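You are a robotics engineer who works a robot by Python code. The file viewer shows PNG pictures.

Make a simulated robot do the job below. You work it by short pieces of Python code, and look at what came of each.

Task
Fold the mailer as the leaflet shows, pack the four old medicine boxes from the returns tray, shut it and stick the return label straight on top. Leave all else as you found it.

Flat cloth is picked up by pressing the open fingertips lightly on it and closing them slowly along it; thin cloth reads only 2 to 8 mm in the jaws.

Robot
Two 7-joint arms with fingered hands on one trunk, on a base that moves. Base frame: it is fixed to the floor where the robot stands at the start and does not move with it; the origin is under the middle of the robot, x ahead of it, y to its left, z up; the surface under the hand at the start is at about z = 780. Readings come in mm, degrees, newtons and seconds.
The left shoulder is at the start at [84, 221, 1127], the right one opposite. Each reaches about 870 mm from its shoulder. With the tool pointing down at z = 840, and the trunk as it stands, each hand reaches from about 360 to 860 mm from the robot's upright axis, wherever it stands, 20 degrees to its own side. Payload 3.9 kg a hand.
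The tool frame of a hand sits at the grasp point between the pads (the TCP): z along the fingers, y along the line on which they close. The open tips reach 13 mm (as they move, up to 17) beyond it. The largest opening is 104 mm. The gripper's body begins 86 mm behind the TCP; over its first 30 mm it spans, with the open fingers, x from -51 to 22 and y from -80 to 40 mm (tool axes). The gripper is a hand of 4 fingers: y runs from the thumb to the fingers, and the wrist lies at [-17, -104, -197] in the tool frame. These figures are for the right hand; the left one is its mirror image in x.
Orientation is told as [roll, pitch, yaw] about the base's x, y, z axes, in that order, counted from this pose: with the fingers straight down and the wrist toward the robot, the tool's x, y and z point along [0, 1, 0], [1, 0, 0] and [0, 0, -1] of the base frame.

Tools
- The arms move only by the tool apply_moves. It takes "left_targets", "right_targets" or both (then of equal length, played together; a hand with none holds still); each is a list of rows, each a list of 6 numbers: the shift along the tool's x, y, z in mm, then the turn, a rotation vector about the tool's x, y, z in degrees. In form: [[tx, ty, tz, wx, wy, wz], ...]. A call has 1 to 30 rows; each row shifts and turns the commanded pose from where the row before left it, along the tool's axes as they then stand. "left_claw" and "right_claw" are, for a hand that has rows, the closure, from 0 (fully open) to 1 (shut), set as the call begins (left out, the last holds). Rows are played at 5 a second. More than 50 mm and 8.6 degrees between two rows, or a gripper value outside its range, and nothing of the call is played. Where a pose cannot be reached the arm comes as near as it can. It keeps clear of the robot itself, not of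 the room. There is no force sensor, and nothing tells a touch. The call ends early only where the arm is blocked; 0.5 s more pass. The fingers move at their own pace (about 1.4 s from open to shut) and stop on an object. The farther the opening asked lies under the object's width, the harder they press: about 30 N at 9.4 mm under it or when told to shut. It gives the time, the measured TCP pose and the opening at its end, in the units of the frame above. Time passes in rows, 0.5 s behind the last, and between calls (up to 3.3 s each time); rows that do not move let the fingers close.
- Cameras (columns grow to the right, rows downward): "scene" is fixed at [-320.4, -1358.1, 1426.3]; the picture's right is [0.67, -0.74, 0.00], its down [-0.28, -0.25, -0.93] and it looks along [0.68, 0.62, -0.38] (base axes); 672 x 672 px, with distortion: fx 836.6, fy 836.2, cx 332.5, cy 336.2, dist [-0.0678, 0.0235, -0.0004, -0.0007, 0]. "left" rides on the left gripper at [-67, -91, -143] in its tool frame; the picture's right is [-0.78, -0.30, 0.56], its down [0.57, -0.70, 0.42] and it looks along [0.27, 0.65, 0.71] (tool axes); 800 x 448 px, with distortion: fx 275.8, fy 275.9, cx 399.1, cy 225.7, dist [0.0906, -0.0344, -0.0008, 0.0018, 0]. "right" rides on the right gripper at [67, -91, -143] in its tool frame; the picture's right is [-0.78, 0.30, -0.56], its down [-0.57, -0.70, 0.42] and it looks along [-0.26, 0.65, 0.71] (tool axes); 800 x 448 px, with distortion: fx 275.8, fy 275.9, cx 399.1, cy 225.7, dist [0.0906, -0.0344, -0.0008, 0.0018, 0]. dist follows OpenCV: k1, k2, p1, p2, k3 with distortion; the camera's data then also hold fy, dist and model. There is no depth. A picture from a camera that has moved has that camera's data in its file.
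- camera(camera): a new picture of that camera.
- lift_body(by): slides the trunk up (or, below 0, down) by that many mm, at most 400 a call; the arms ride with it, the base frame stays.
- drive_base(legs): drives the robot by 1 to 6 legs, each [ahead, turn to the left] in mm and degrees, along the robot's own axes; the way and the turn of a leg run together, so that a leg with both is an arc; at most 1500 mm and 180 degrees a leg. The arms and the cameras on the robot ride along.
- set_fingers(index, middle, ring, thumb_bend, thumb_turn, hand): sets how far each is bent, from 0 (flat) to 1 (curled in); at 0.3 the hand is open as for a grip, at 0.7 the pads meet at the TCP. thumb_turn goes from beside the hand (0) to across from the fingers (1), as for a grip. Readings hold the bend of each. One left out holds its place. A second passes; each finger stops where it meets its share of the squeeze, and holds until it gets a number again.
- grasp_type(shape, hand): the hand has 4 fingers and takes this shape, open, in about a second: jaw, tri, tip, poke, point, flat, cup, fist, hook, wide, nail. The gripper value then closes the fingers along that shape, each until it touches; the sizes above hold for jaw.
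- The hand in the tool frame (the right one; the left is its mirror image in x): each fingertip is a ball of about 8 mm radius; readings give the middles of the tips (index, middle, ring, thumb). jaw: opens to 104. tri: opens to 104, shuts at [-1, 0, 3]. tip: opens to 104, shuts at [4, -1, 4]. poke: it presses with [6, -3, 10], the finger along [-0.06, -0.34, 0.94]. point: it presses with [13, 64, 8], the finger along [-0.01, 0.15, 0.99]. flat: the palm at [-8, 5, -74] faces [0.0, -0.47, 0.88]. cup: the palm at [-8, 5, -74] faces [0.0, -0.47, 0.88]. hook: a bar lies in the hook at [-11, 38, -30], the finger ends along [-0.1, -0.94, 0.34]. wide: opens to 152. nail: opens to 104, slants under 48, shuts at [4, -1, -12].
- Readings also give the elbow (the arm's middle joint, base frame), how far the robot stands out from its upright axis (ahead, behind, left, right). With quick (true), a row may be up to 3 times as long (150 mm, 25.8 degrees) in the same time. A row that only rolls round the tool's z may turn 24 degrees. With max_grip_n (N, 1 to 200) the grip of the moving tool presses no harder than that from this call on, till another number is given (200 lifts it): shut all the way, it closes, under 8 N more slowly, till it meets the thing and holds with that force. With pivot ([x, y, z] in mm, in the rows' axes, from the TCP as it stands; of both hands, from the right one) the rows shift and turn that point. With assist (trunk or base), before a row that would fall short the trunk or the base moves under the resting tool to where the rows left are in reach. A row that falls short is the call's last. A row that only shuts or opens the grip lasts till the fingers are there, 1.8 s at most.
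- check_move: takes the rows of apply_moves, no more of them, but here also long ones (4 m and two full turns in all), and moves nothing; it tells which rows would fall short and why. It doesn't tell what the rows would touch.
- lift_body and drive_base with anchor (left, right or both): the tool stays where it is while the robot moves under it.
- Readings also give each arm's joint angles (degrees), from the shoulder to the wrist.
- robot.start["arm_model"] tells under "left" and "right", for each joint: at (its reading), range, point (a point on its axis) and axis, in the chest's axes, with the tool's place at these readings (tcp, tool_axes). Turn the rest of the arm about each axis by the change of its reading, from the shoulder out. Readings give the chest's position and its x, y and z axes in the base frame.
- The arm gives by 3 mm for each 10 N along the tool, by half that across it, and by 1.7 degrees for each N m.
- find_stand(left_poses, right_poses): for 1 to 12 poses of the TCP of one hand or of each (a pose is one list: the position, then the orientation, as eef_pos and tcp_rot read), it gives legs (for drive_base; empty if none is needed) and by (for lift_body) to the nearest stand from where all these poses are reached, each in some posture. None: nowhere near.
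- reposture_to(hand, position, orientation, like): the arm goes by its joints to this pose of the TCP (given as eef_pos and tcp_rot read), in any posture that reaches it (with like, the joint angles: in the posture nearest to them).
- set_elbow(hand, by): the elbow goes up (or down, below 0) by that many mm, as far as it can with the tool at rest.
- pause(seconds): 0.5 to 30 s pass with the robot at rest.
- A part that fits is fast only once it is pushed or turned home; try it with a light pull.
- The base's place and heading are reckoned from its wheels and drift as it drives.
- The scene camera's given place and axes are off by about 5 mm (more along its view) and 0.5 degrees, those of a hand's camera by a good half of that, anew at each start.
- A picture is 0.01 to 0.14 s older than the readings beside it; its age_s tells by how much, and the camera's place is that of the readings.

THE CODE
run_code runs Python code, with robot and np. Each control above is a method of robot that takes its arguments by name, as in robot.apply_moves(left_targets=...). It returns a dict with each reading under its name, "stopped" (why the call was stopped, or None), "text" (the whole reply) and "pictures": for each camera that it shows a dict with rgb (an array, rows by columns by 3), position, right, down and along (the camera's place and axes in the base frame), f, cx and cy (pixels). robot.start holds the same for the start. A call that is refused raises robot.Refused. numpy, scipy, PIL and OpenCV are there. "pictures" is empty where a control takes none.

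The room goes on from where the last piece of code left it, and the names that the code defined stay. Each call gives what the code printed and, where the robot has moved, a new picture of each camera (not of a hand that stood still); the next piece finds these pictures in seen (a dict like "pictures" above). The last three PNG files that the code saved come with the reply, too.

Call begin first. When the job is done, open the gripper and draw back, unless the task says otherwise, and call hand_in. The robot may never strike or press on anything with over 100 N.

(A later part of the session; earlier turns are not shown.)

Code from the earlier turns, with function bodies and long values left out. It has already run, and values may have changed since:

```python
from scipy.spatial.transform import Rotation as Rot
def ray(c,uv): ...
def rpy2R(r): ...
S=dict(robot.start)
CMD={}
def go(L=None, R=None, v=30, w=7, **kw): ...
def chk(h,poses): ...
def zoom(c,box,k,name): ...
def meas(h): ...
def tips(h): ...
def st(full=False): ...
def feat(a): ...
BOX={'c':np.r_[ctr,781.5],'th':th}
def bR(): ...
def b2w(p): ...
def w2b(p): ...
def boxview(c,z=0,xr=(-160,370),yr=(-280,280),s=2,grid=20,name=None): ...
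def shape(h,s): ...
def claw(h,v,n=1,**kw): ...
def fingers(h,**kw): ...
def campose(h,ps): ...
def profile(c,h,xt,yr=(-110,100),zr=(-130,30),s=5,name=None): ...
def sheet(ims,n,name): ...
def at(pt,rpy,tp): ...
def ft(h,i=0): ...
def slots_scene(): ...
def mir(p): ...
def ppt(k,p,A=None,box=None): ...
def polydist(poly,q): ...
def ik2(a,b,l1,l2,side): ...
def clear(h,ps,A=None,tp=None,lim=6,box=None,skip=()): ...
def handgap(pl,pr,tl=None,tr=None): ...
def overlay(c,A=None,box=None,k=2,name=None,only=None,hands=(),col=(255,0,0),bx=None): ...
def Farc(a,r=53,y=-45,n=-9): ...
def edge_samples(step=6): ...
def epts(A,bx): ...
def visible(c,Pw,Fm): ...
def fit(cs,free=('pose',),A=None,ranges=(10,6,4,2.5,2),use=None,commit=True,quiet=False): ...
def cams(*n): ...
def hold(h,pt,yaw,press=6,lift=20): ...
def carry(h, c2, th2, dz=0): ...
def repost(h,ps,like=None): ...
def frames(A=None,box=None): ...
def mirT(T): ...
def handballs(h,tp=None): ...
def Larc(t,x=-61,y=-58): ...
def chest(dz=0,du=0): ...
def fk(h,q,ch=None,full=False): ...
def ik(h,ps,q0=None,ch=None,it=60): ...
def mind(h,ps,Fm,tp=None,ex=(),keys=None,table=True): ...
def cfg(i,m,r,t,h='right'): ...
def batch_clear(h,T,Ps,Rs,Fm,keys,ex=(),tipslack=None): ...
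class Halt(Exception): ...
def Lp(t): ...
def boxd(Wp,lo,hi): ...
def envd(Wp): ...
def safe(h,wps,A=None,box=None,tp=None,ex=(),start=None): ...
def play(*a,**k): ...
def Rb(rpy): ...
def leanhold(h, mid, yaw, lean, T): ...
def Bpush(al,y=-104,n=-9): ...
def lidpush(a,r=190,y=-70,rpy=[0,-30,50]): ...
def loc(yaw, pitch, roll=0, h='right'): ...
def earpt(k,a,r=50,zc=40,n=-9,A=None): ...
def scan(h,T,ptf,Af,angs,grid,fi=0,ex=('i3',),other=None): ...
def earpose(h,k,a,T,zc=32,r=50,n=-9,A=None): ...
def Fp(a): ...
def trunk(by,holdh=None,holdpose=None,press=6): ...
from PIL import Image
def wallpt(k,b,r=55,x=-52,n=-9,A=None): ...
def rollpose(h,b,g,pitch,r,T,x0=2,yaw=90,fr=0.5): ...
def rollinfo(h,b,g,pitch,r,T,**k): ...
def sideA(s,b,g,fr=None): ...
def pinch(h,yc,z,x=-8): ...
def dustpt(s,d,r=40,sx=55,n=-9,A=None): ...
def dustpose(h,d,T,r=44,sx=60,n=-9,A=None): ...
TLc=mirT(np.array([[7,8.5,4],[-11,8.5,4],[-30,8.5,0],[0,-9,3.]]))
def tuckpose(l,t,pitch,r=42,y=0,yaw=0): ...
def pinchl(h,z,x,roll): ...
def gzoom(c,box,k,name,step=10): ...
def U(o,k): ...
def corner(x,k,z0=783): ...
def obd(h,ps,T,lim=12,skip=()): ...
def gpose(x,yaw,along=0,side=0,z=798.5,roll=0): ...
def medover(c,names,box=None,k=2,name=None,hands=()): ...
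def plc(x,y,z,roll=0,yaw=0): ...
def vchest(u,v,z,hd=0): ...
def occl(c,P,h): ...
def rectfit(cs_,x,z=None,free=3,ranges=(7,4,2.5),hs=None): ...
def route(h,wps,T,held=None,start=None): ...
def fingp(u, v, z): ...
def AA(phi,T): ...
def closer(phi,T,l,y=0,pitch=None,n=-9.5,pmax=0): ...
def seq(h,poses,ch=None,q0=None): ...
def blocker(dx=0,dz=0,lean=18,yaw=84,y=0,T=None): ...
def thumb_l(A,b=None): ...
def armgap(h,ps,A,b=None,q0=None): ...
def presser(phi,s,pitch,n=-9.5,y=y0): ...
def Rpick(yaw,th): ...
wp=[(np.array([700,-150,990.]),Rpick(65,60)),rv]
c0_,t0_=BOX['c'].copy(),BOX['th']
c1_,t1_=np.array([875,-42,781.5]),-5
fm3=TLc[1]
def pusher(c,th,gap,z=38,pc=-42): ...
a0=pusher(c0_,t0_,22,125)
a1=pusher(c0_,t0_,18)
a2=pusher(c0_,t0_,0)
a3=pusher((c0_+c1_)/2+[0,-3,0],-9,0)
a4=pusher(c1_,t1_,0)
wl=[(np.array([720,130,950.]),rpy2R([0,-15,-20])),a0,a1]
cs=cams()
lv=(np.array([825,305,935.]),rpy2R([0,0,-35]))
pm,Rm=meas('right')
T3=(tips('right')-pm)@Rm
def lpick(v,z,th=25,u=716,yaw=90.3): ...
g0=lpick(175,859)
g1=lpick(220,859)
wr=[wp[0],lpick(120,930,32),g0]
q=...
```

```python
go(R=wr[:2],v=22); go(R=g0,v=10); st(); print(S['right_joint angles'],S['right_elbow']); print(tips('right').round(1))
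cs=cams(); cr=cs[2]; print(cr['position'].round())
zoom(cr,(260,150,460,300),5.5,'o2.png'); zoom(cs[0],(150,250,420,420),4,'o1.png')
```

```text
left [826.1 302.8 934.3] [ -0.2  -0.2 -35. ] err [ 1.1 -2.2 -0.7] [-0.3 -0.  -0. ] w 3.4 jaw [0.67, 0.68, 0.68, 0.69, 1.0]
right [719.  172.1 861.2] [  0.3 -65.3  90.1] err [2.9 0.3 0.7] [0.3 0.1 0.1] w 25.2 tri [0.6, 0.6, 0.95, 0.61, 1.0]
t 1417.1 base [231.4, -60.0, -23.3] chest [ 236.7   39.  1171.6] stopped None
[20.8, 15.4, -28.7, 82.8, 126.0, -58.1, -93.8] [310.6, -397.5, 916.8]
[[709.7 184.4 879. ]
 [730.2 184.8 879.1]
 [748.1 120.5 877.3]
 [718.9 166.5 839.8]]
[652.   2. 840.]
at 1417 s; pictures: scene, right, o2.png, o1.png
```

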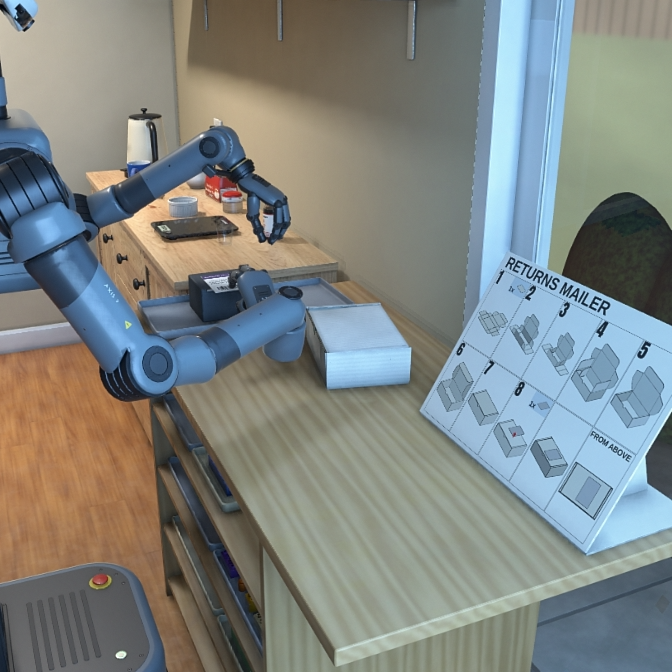

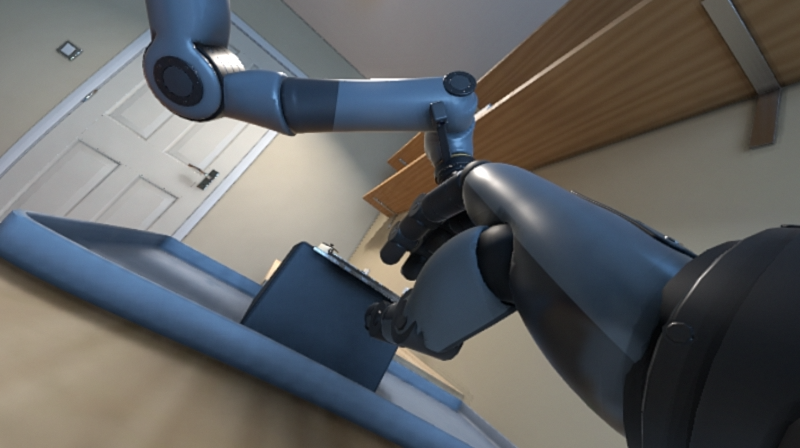

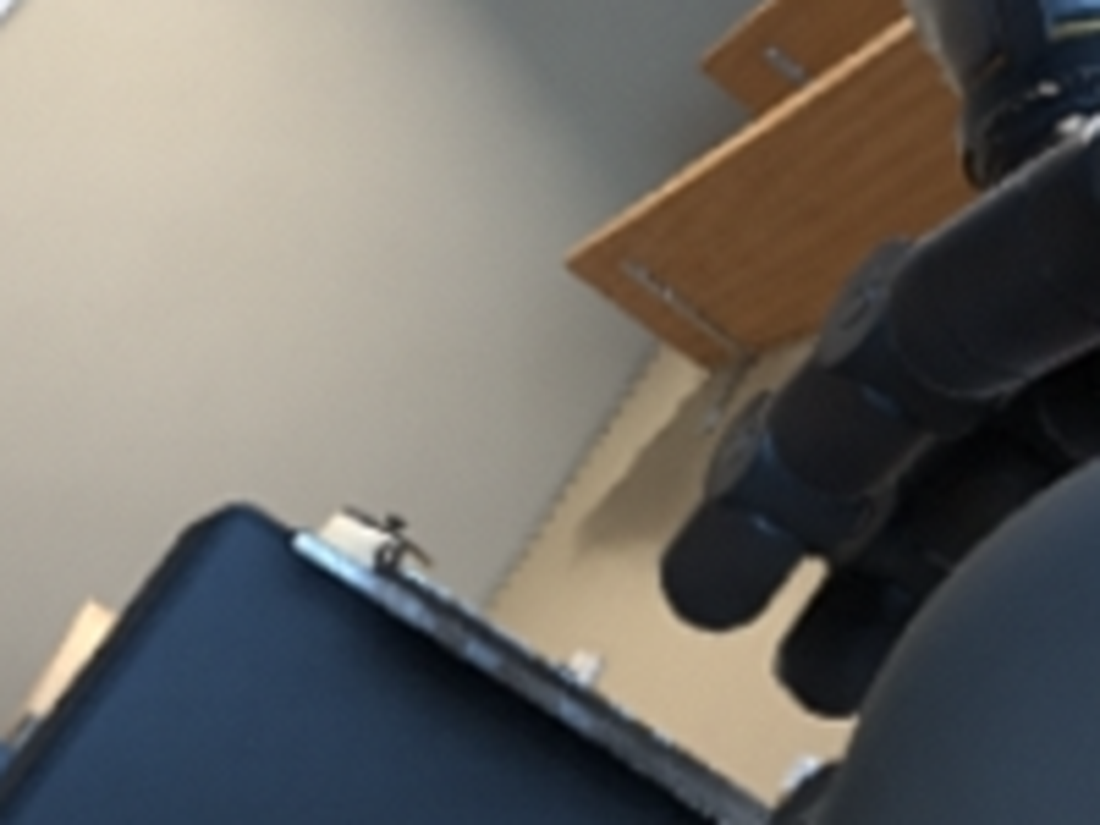

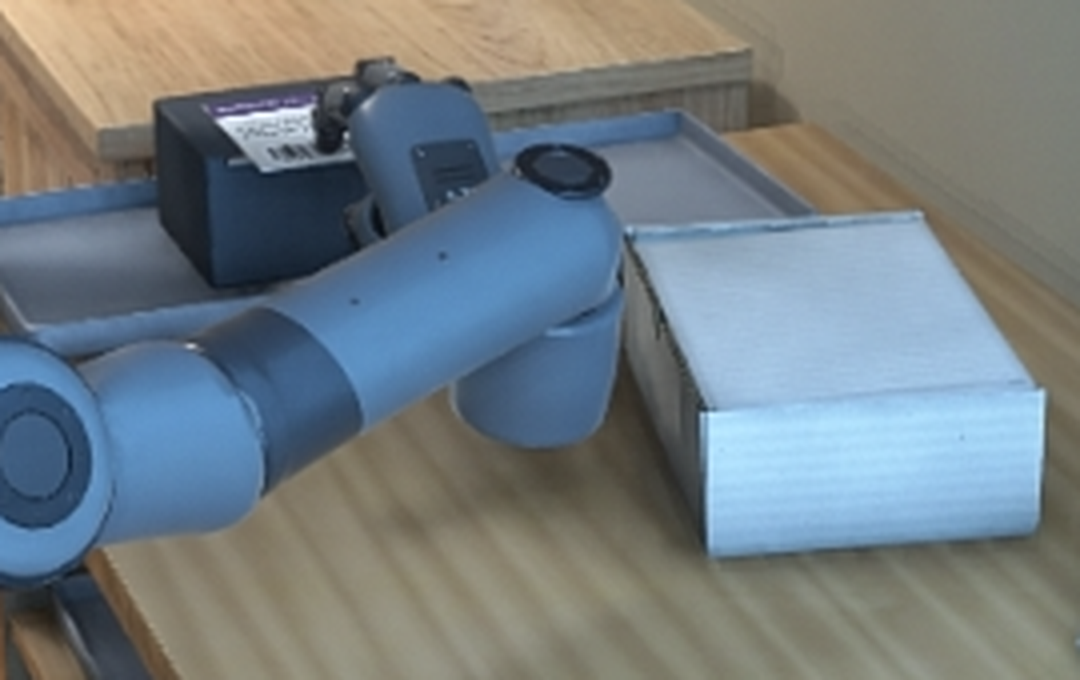

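```python
def onv(c,uv,v):
    r=ray(c,uv)[0]; return c['position']+r*(v-c['position'][1])/r[1]
for nm,z_,v in [('peel',(297,540),227.5),('lab',(402,570),203.5),('lab2',(600,690),203.5),('lab3',(760,800),203.5)]:
    print(nm,onv(cr,(260+z_[0]/5.5-.5,150+z_[1]/5.5-.5),v).round(1))
g1=lpick(220,859,u=714.5)
go(R=g1,v=8); st(); print(tips('right').round(1))
cs=cams(); zoom(cs[2],(260,180,460,330),5.5,'o2.png'); zoom(cs[1],(540,120,800,448),3,'o1.png')
```

```text
peel [667.  227.5 855.6]
lab [678.4 203.5 857.8]
lab2 [709.5 203.5 858.6]
lab3 [737.7 203.5 858. ]
left [826.1 302.9 934.3] [ -0.2  -0.2 -35. ] err [ 1.1 -2.1 -0.7] [-0.3 -0.  -0. ] w 3.4 jaw [0.67, 0.68, 0.68, 0.69, 1.0]
right [714.8 216.6 860.8] [  0.4 -65.3  89.8] err [ 0.3 -0.3  0.3] [ 0.3  0.2 -0.1] w 25.2 tri [0.6, 0.6, 0.95, 0.61, 1.0]
t 1418.7 base [231.4, -60.0, -23.3] chest [ 236.8   39.1 1171.6] stopped None
[[705.6 228.9 878.6]
 [726.1 229.3 878.7]
 [743.8 164.8 876.8]
 [714.8 211.  839.4]]
at 1419 s; pictures: scene, right, o2.png, o1.png
```

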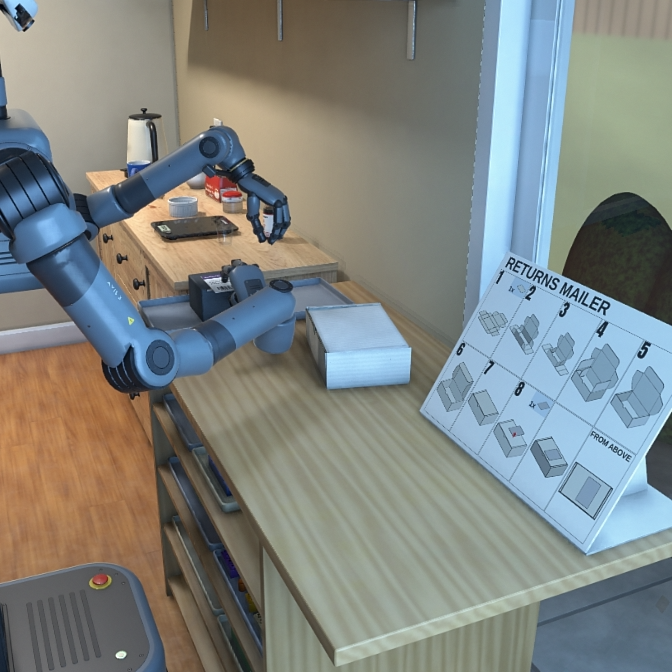

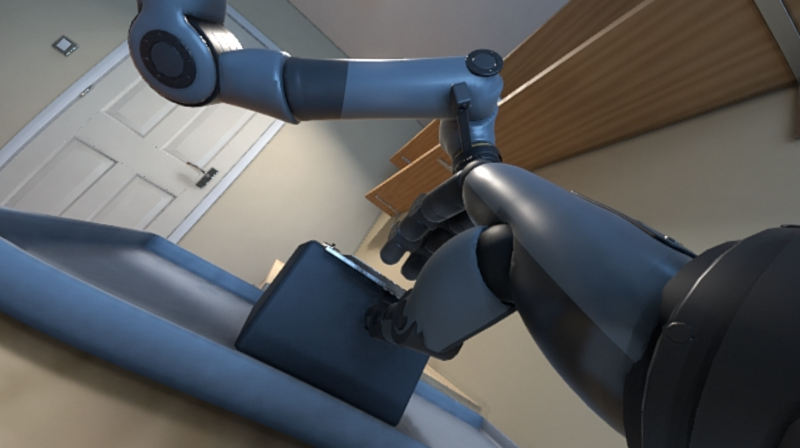

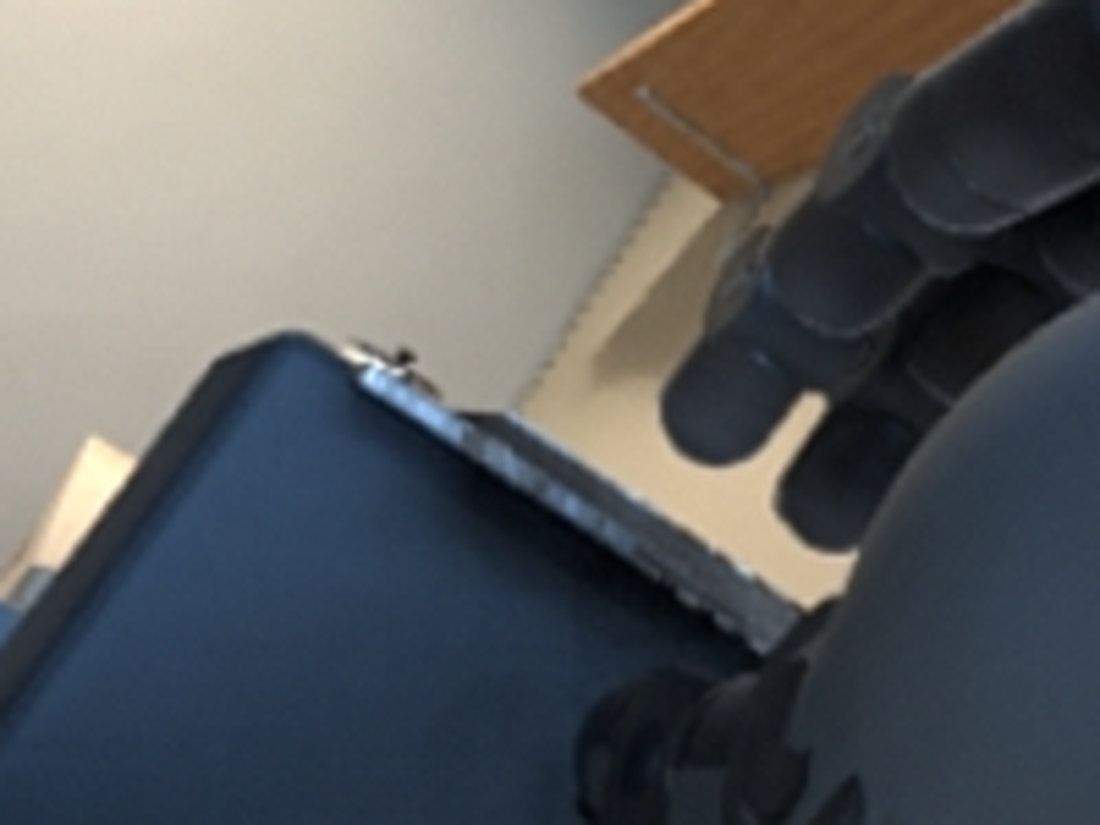

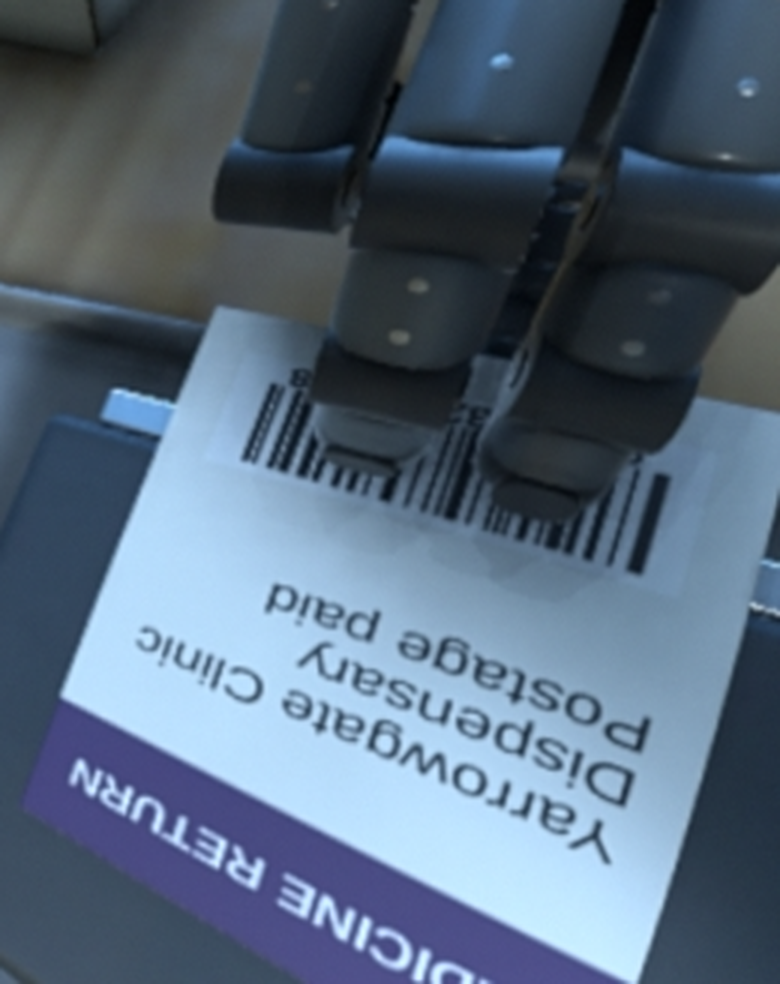

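```python
g1=lpick(219,859,u=714.5); go(R=g1,v=3)
claw('right',1.0,n=8,max_grip_n=8); st(); print(tips('right').round(1))
cs=cams(); zoom(cs[2],(260,180,460,330),5.5,'o2.png'); zoom(cs[1],(540,120,800,448),3,'o1.png')
```

```text
left [826.  302.7 934.4] [ -0.2  -0.2 -35. ] err [ 1.  -2.3 -0.6] [-0.3 -0.  -0. ] w 3.4 jaw [0.67, 0.68, 0.68, 0.69, 1.0]
right [714.5 216.2 861.2] [  0.2 -65.5  90.1] err [0.  0.4 0.7] [ 0.5  0.1 -0. ] w 0.0 tri [0.7, 0.7, 1.0, 0.7, 1.0]
t 1421.7 base [231.4, -60.0, -23.3] chest [ 236.1   39.6 1170.3] stopped None
[[707.8 222.  866.3]
 [725.5 222.8 867. ]
 [745.2 156.6 881.5]
 [714.6 216.4 853.6]]
at 1422 s; pictures: scene, right, o2.png, o1.png
```

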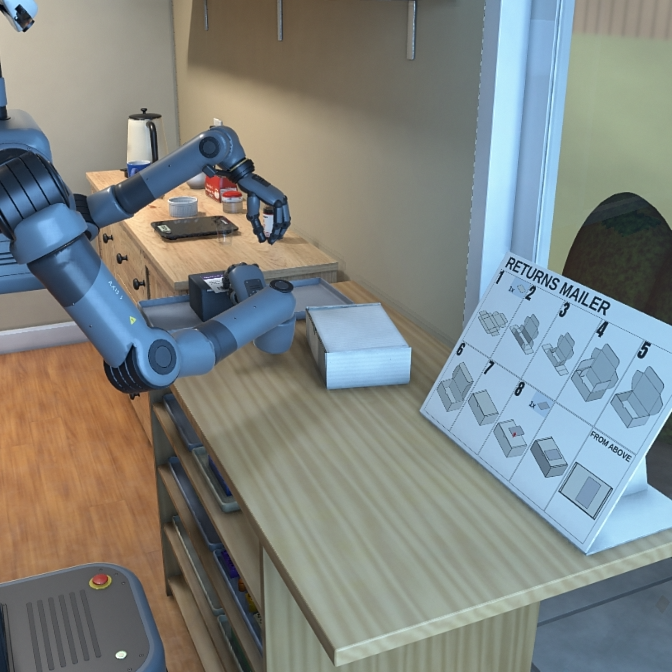

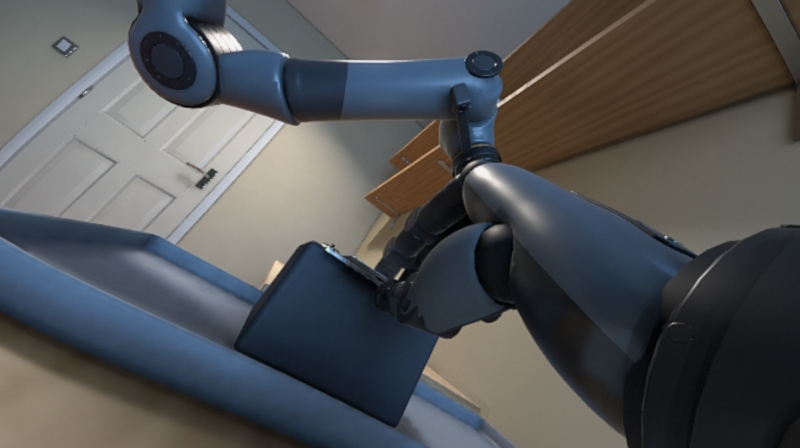

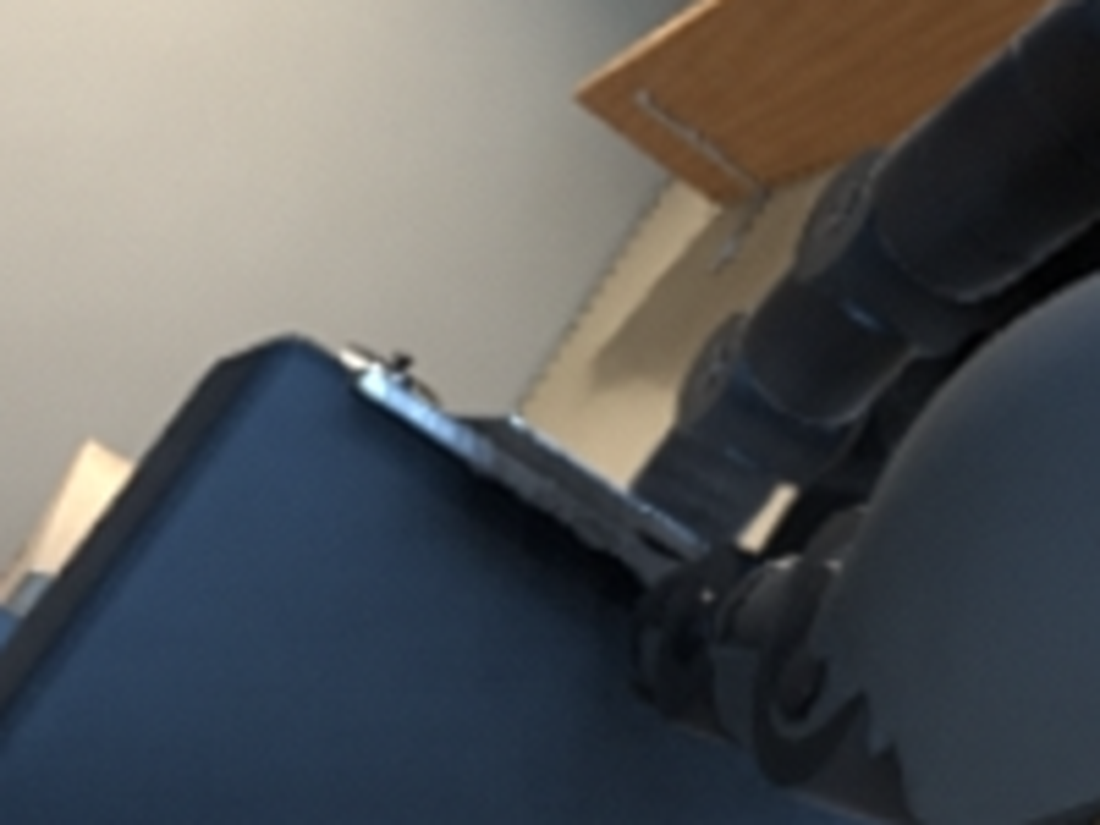

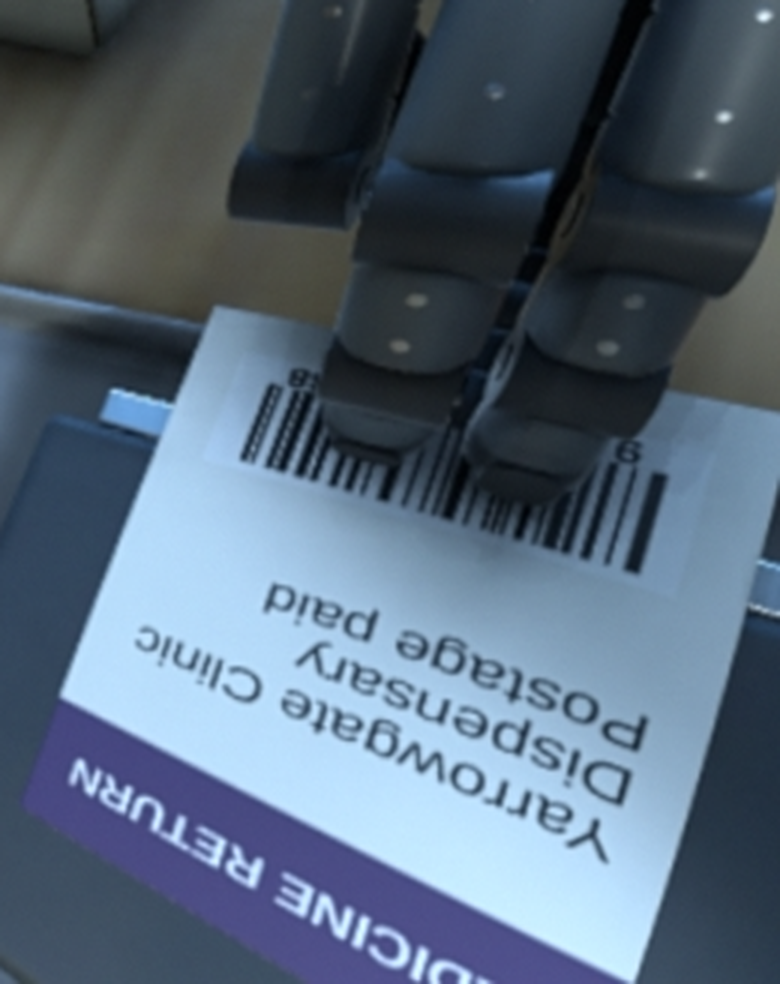

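```python
c_before=cs
go(R=lpick(218.5,867,u=714.5),v=2); st(); print(tips('right').round(1))
cs=cams(); zoom(cs[2],(260,180,460,330),5.5,'o2.png'); zoom(cs[1],(540,120,800,448),3,'o1.png')
```

```text
left [826.1 302.8 934.3] [ -0.2  -0.2 -35. ] err [ 1.1 -2.2 -0.7] [-0.3 -0.  -0. ] w 3.4 jaw [0.67, 0.68, 0.68, 0.69, 1.0]
right [715.4 214.2 869.8] [  0.3 -65.4  89.9] err [ 0.9 -1.1  1.3] [ 0.4  0.1 -0.1] w 0.0 tri [0.7, 0.7, 1.0, 0.7, 1.0]
t 1423.1 base [231.4, -60.0, -23.3] chest [ 236.2   39.6 1170.3] stopped None
[[708.7 220.1 874.9]
 [727.  220.4 874.3]
 [745.7 153.6 891.2]
 [715.5 214.4 862.2]]
at 1423 s; pictures: scene, right, o2.png, o1.png
```

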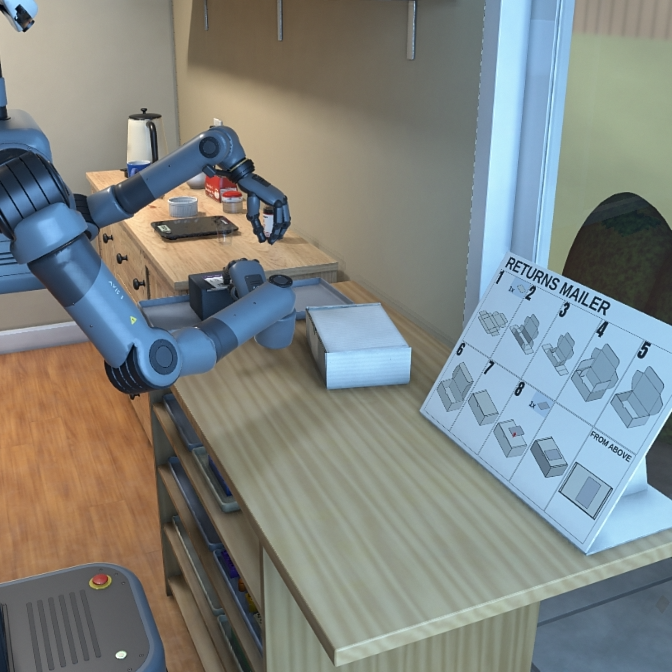

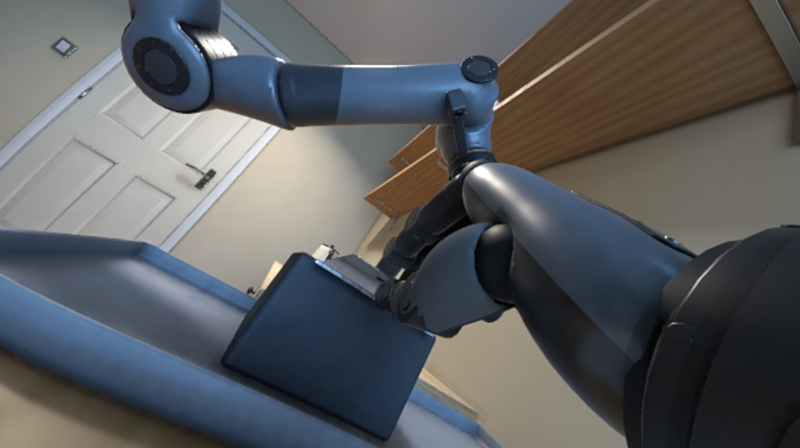

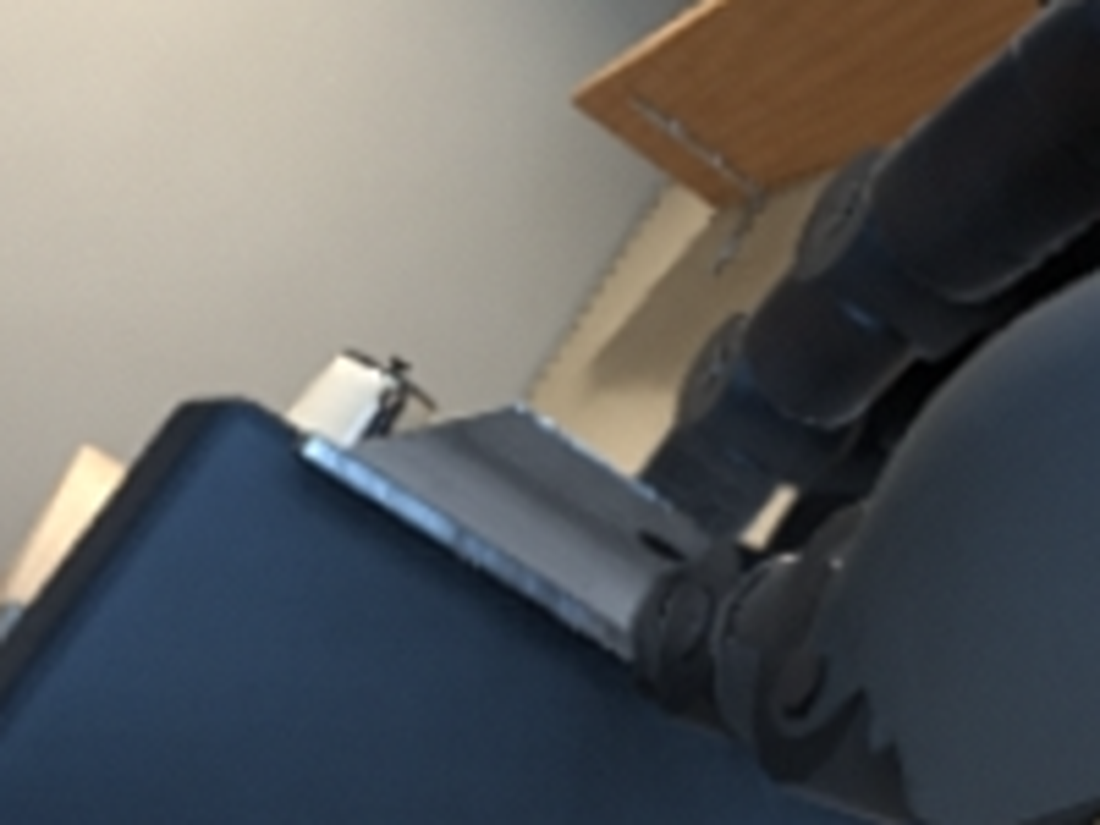

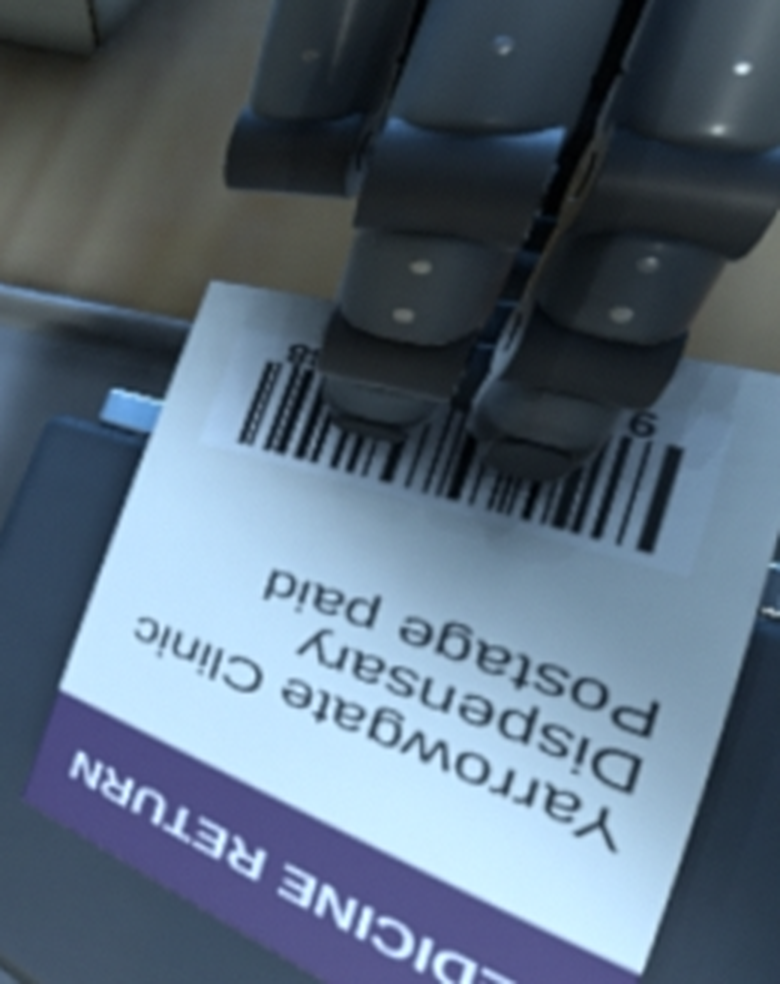

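```python
go(R=[lpick(219,880,u=714.5),lpick(220,895,u=714.5)],v=3); st()
cs=cams(); zoom(cs[2],(260,180,460,330),5.5,'o2.png'); zoom(cs[1],(540,120,800,448),3,'o1.png'); zoom(cs[0],(170,230,290,330),8,'o3.png')
```

```text
left [826.1 302.8 934.3] [ -0.2  -0.2 -35. ] err [ 1.1 -2.2 -0.7] [-0.3 -0.  -0. ] w 3.4 jaw [0.67, 0.68, 0.68, 0.69, 1.0]
right [714.5 215.5 898. ] [  0.3 -65.4  89.9] err [-0.  -1.3  1.5] [ 0.4  0.1 -0.1] w 0.0 tri [0.7, 0.71, 1.0, 0.71, 1.0]
t 1425.6 base [231.4, -60.0, -23.3] chest [ 236.2   39.6 1170.3] stopped None
at 1426 s; pictures: scene, right, o2.png, o1.png, o3.png
```

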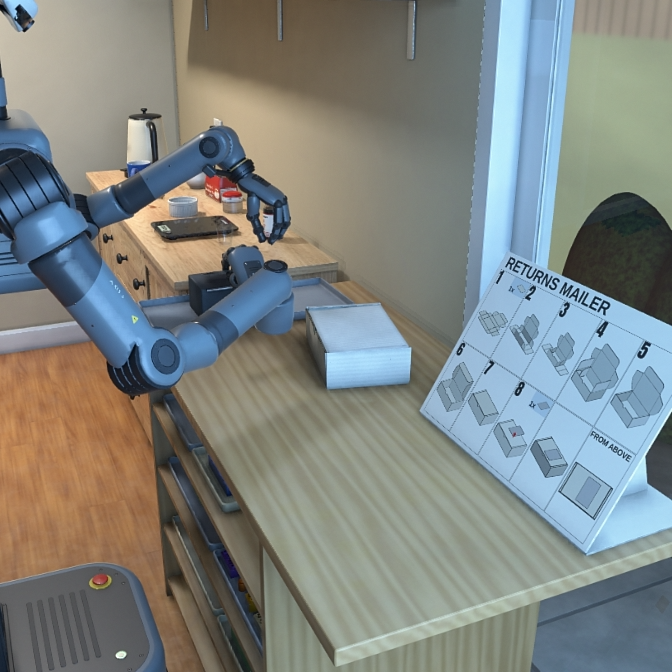

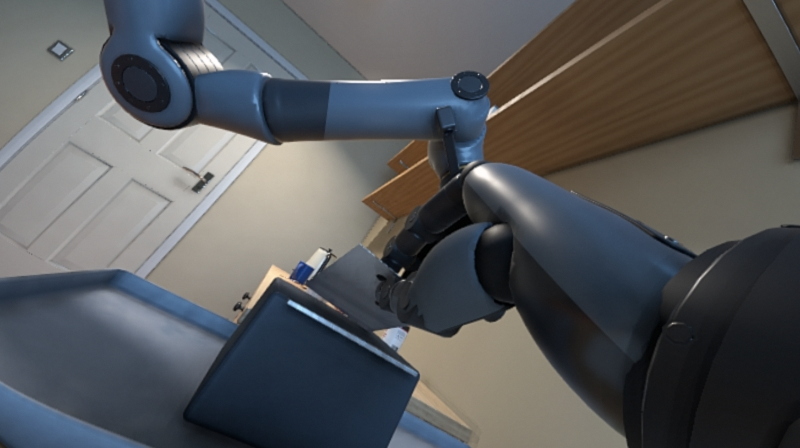

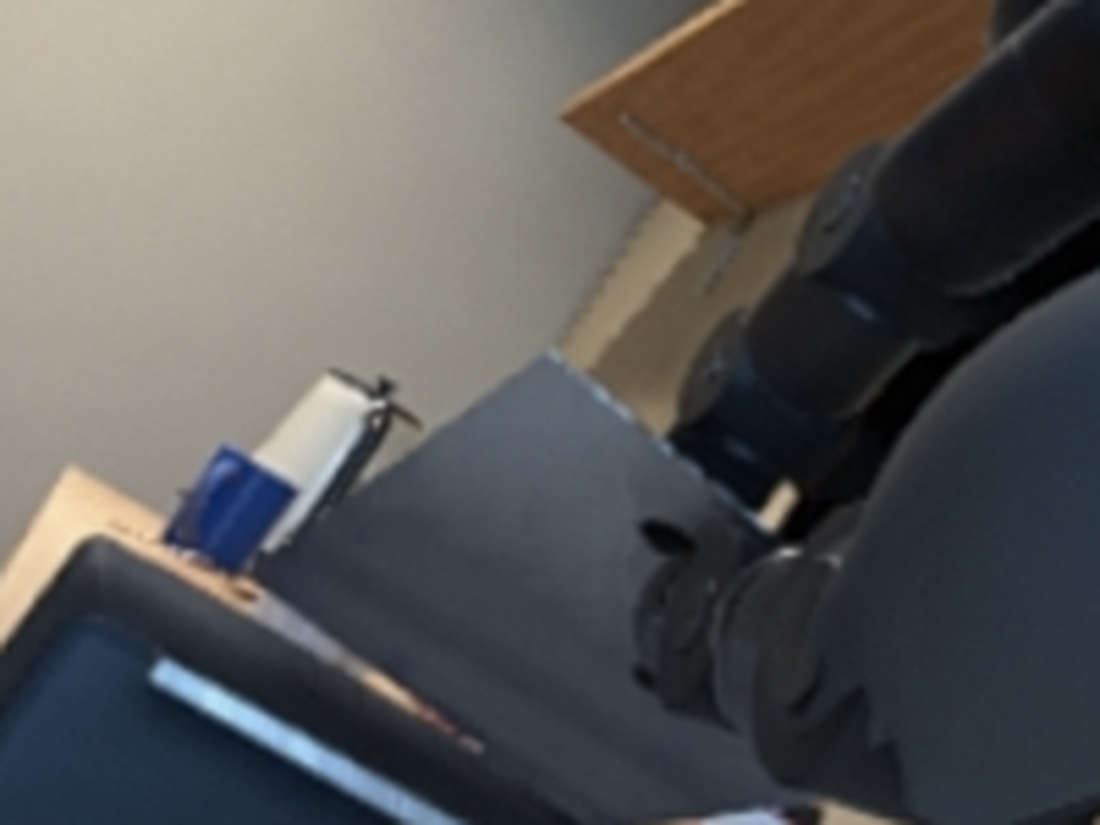

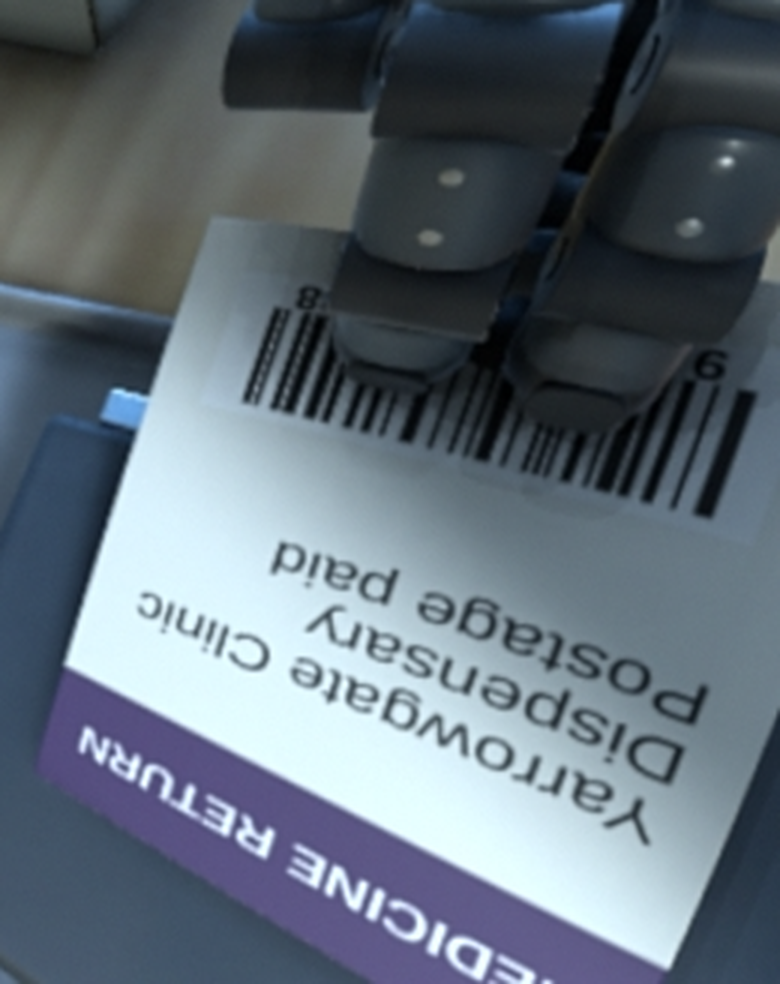

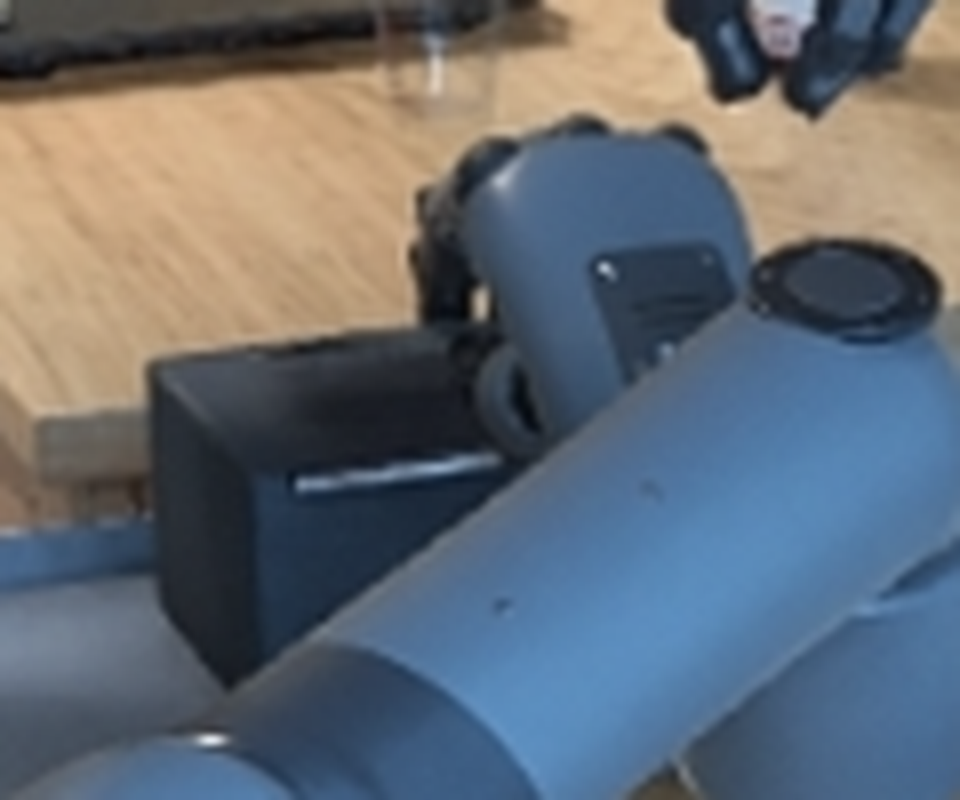

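```python
go(R=[lpick(220,910,u=714.5),lpick(205,935,u=714.5)],v=5); st()
cs=cams(); zoom(cs[2],(260,200,460,370),5.5,'o2.png'); Image.fromarray(cs[1]['rgb']).save('o1.png'); zoom(cs[0],(170,210,290,330),8,'o3.png')
```

```text
left [826.  302.9 934.3] [ -0.2  -0.2 -35. ] err [ 1.  -2.1 -0.7] [-0.3 -0.  -0. ] w 3.4 jaw [0.67, 0.68, 0.68, 0.69, 1.0]
right [714.  201.1 936.5] [  0.4 -65.3  89.9] err [-0.5 -0.7  0. ] [ 0.3  0.2 -0. ] w 0.0 tri [0.7, 0.71, 1.0, 0.71, 1.0]
t 1427.9 base [231.4, -60.0, -23.3] chest [ 236.2   39.7 1170.4] stopped None
at 1428 s; pictures: scene, right, o2.png, o1.png, o3.png
```

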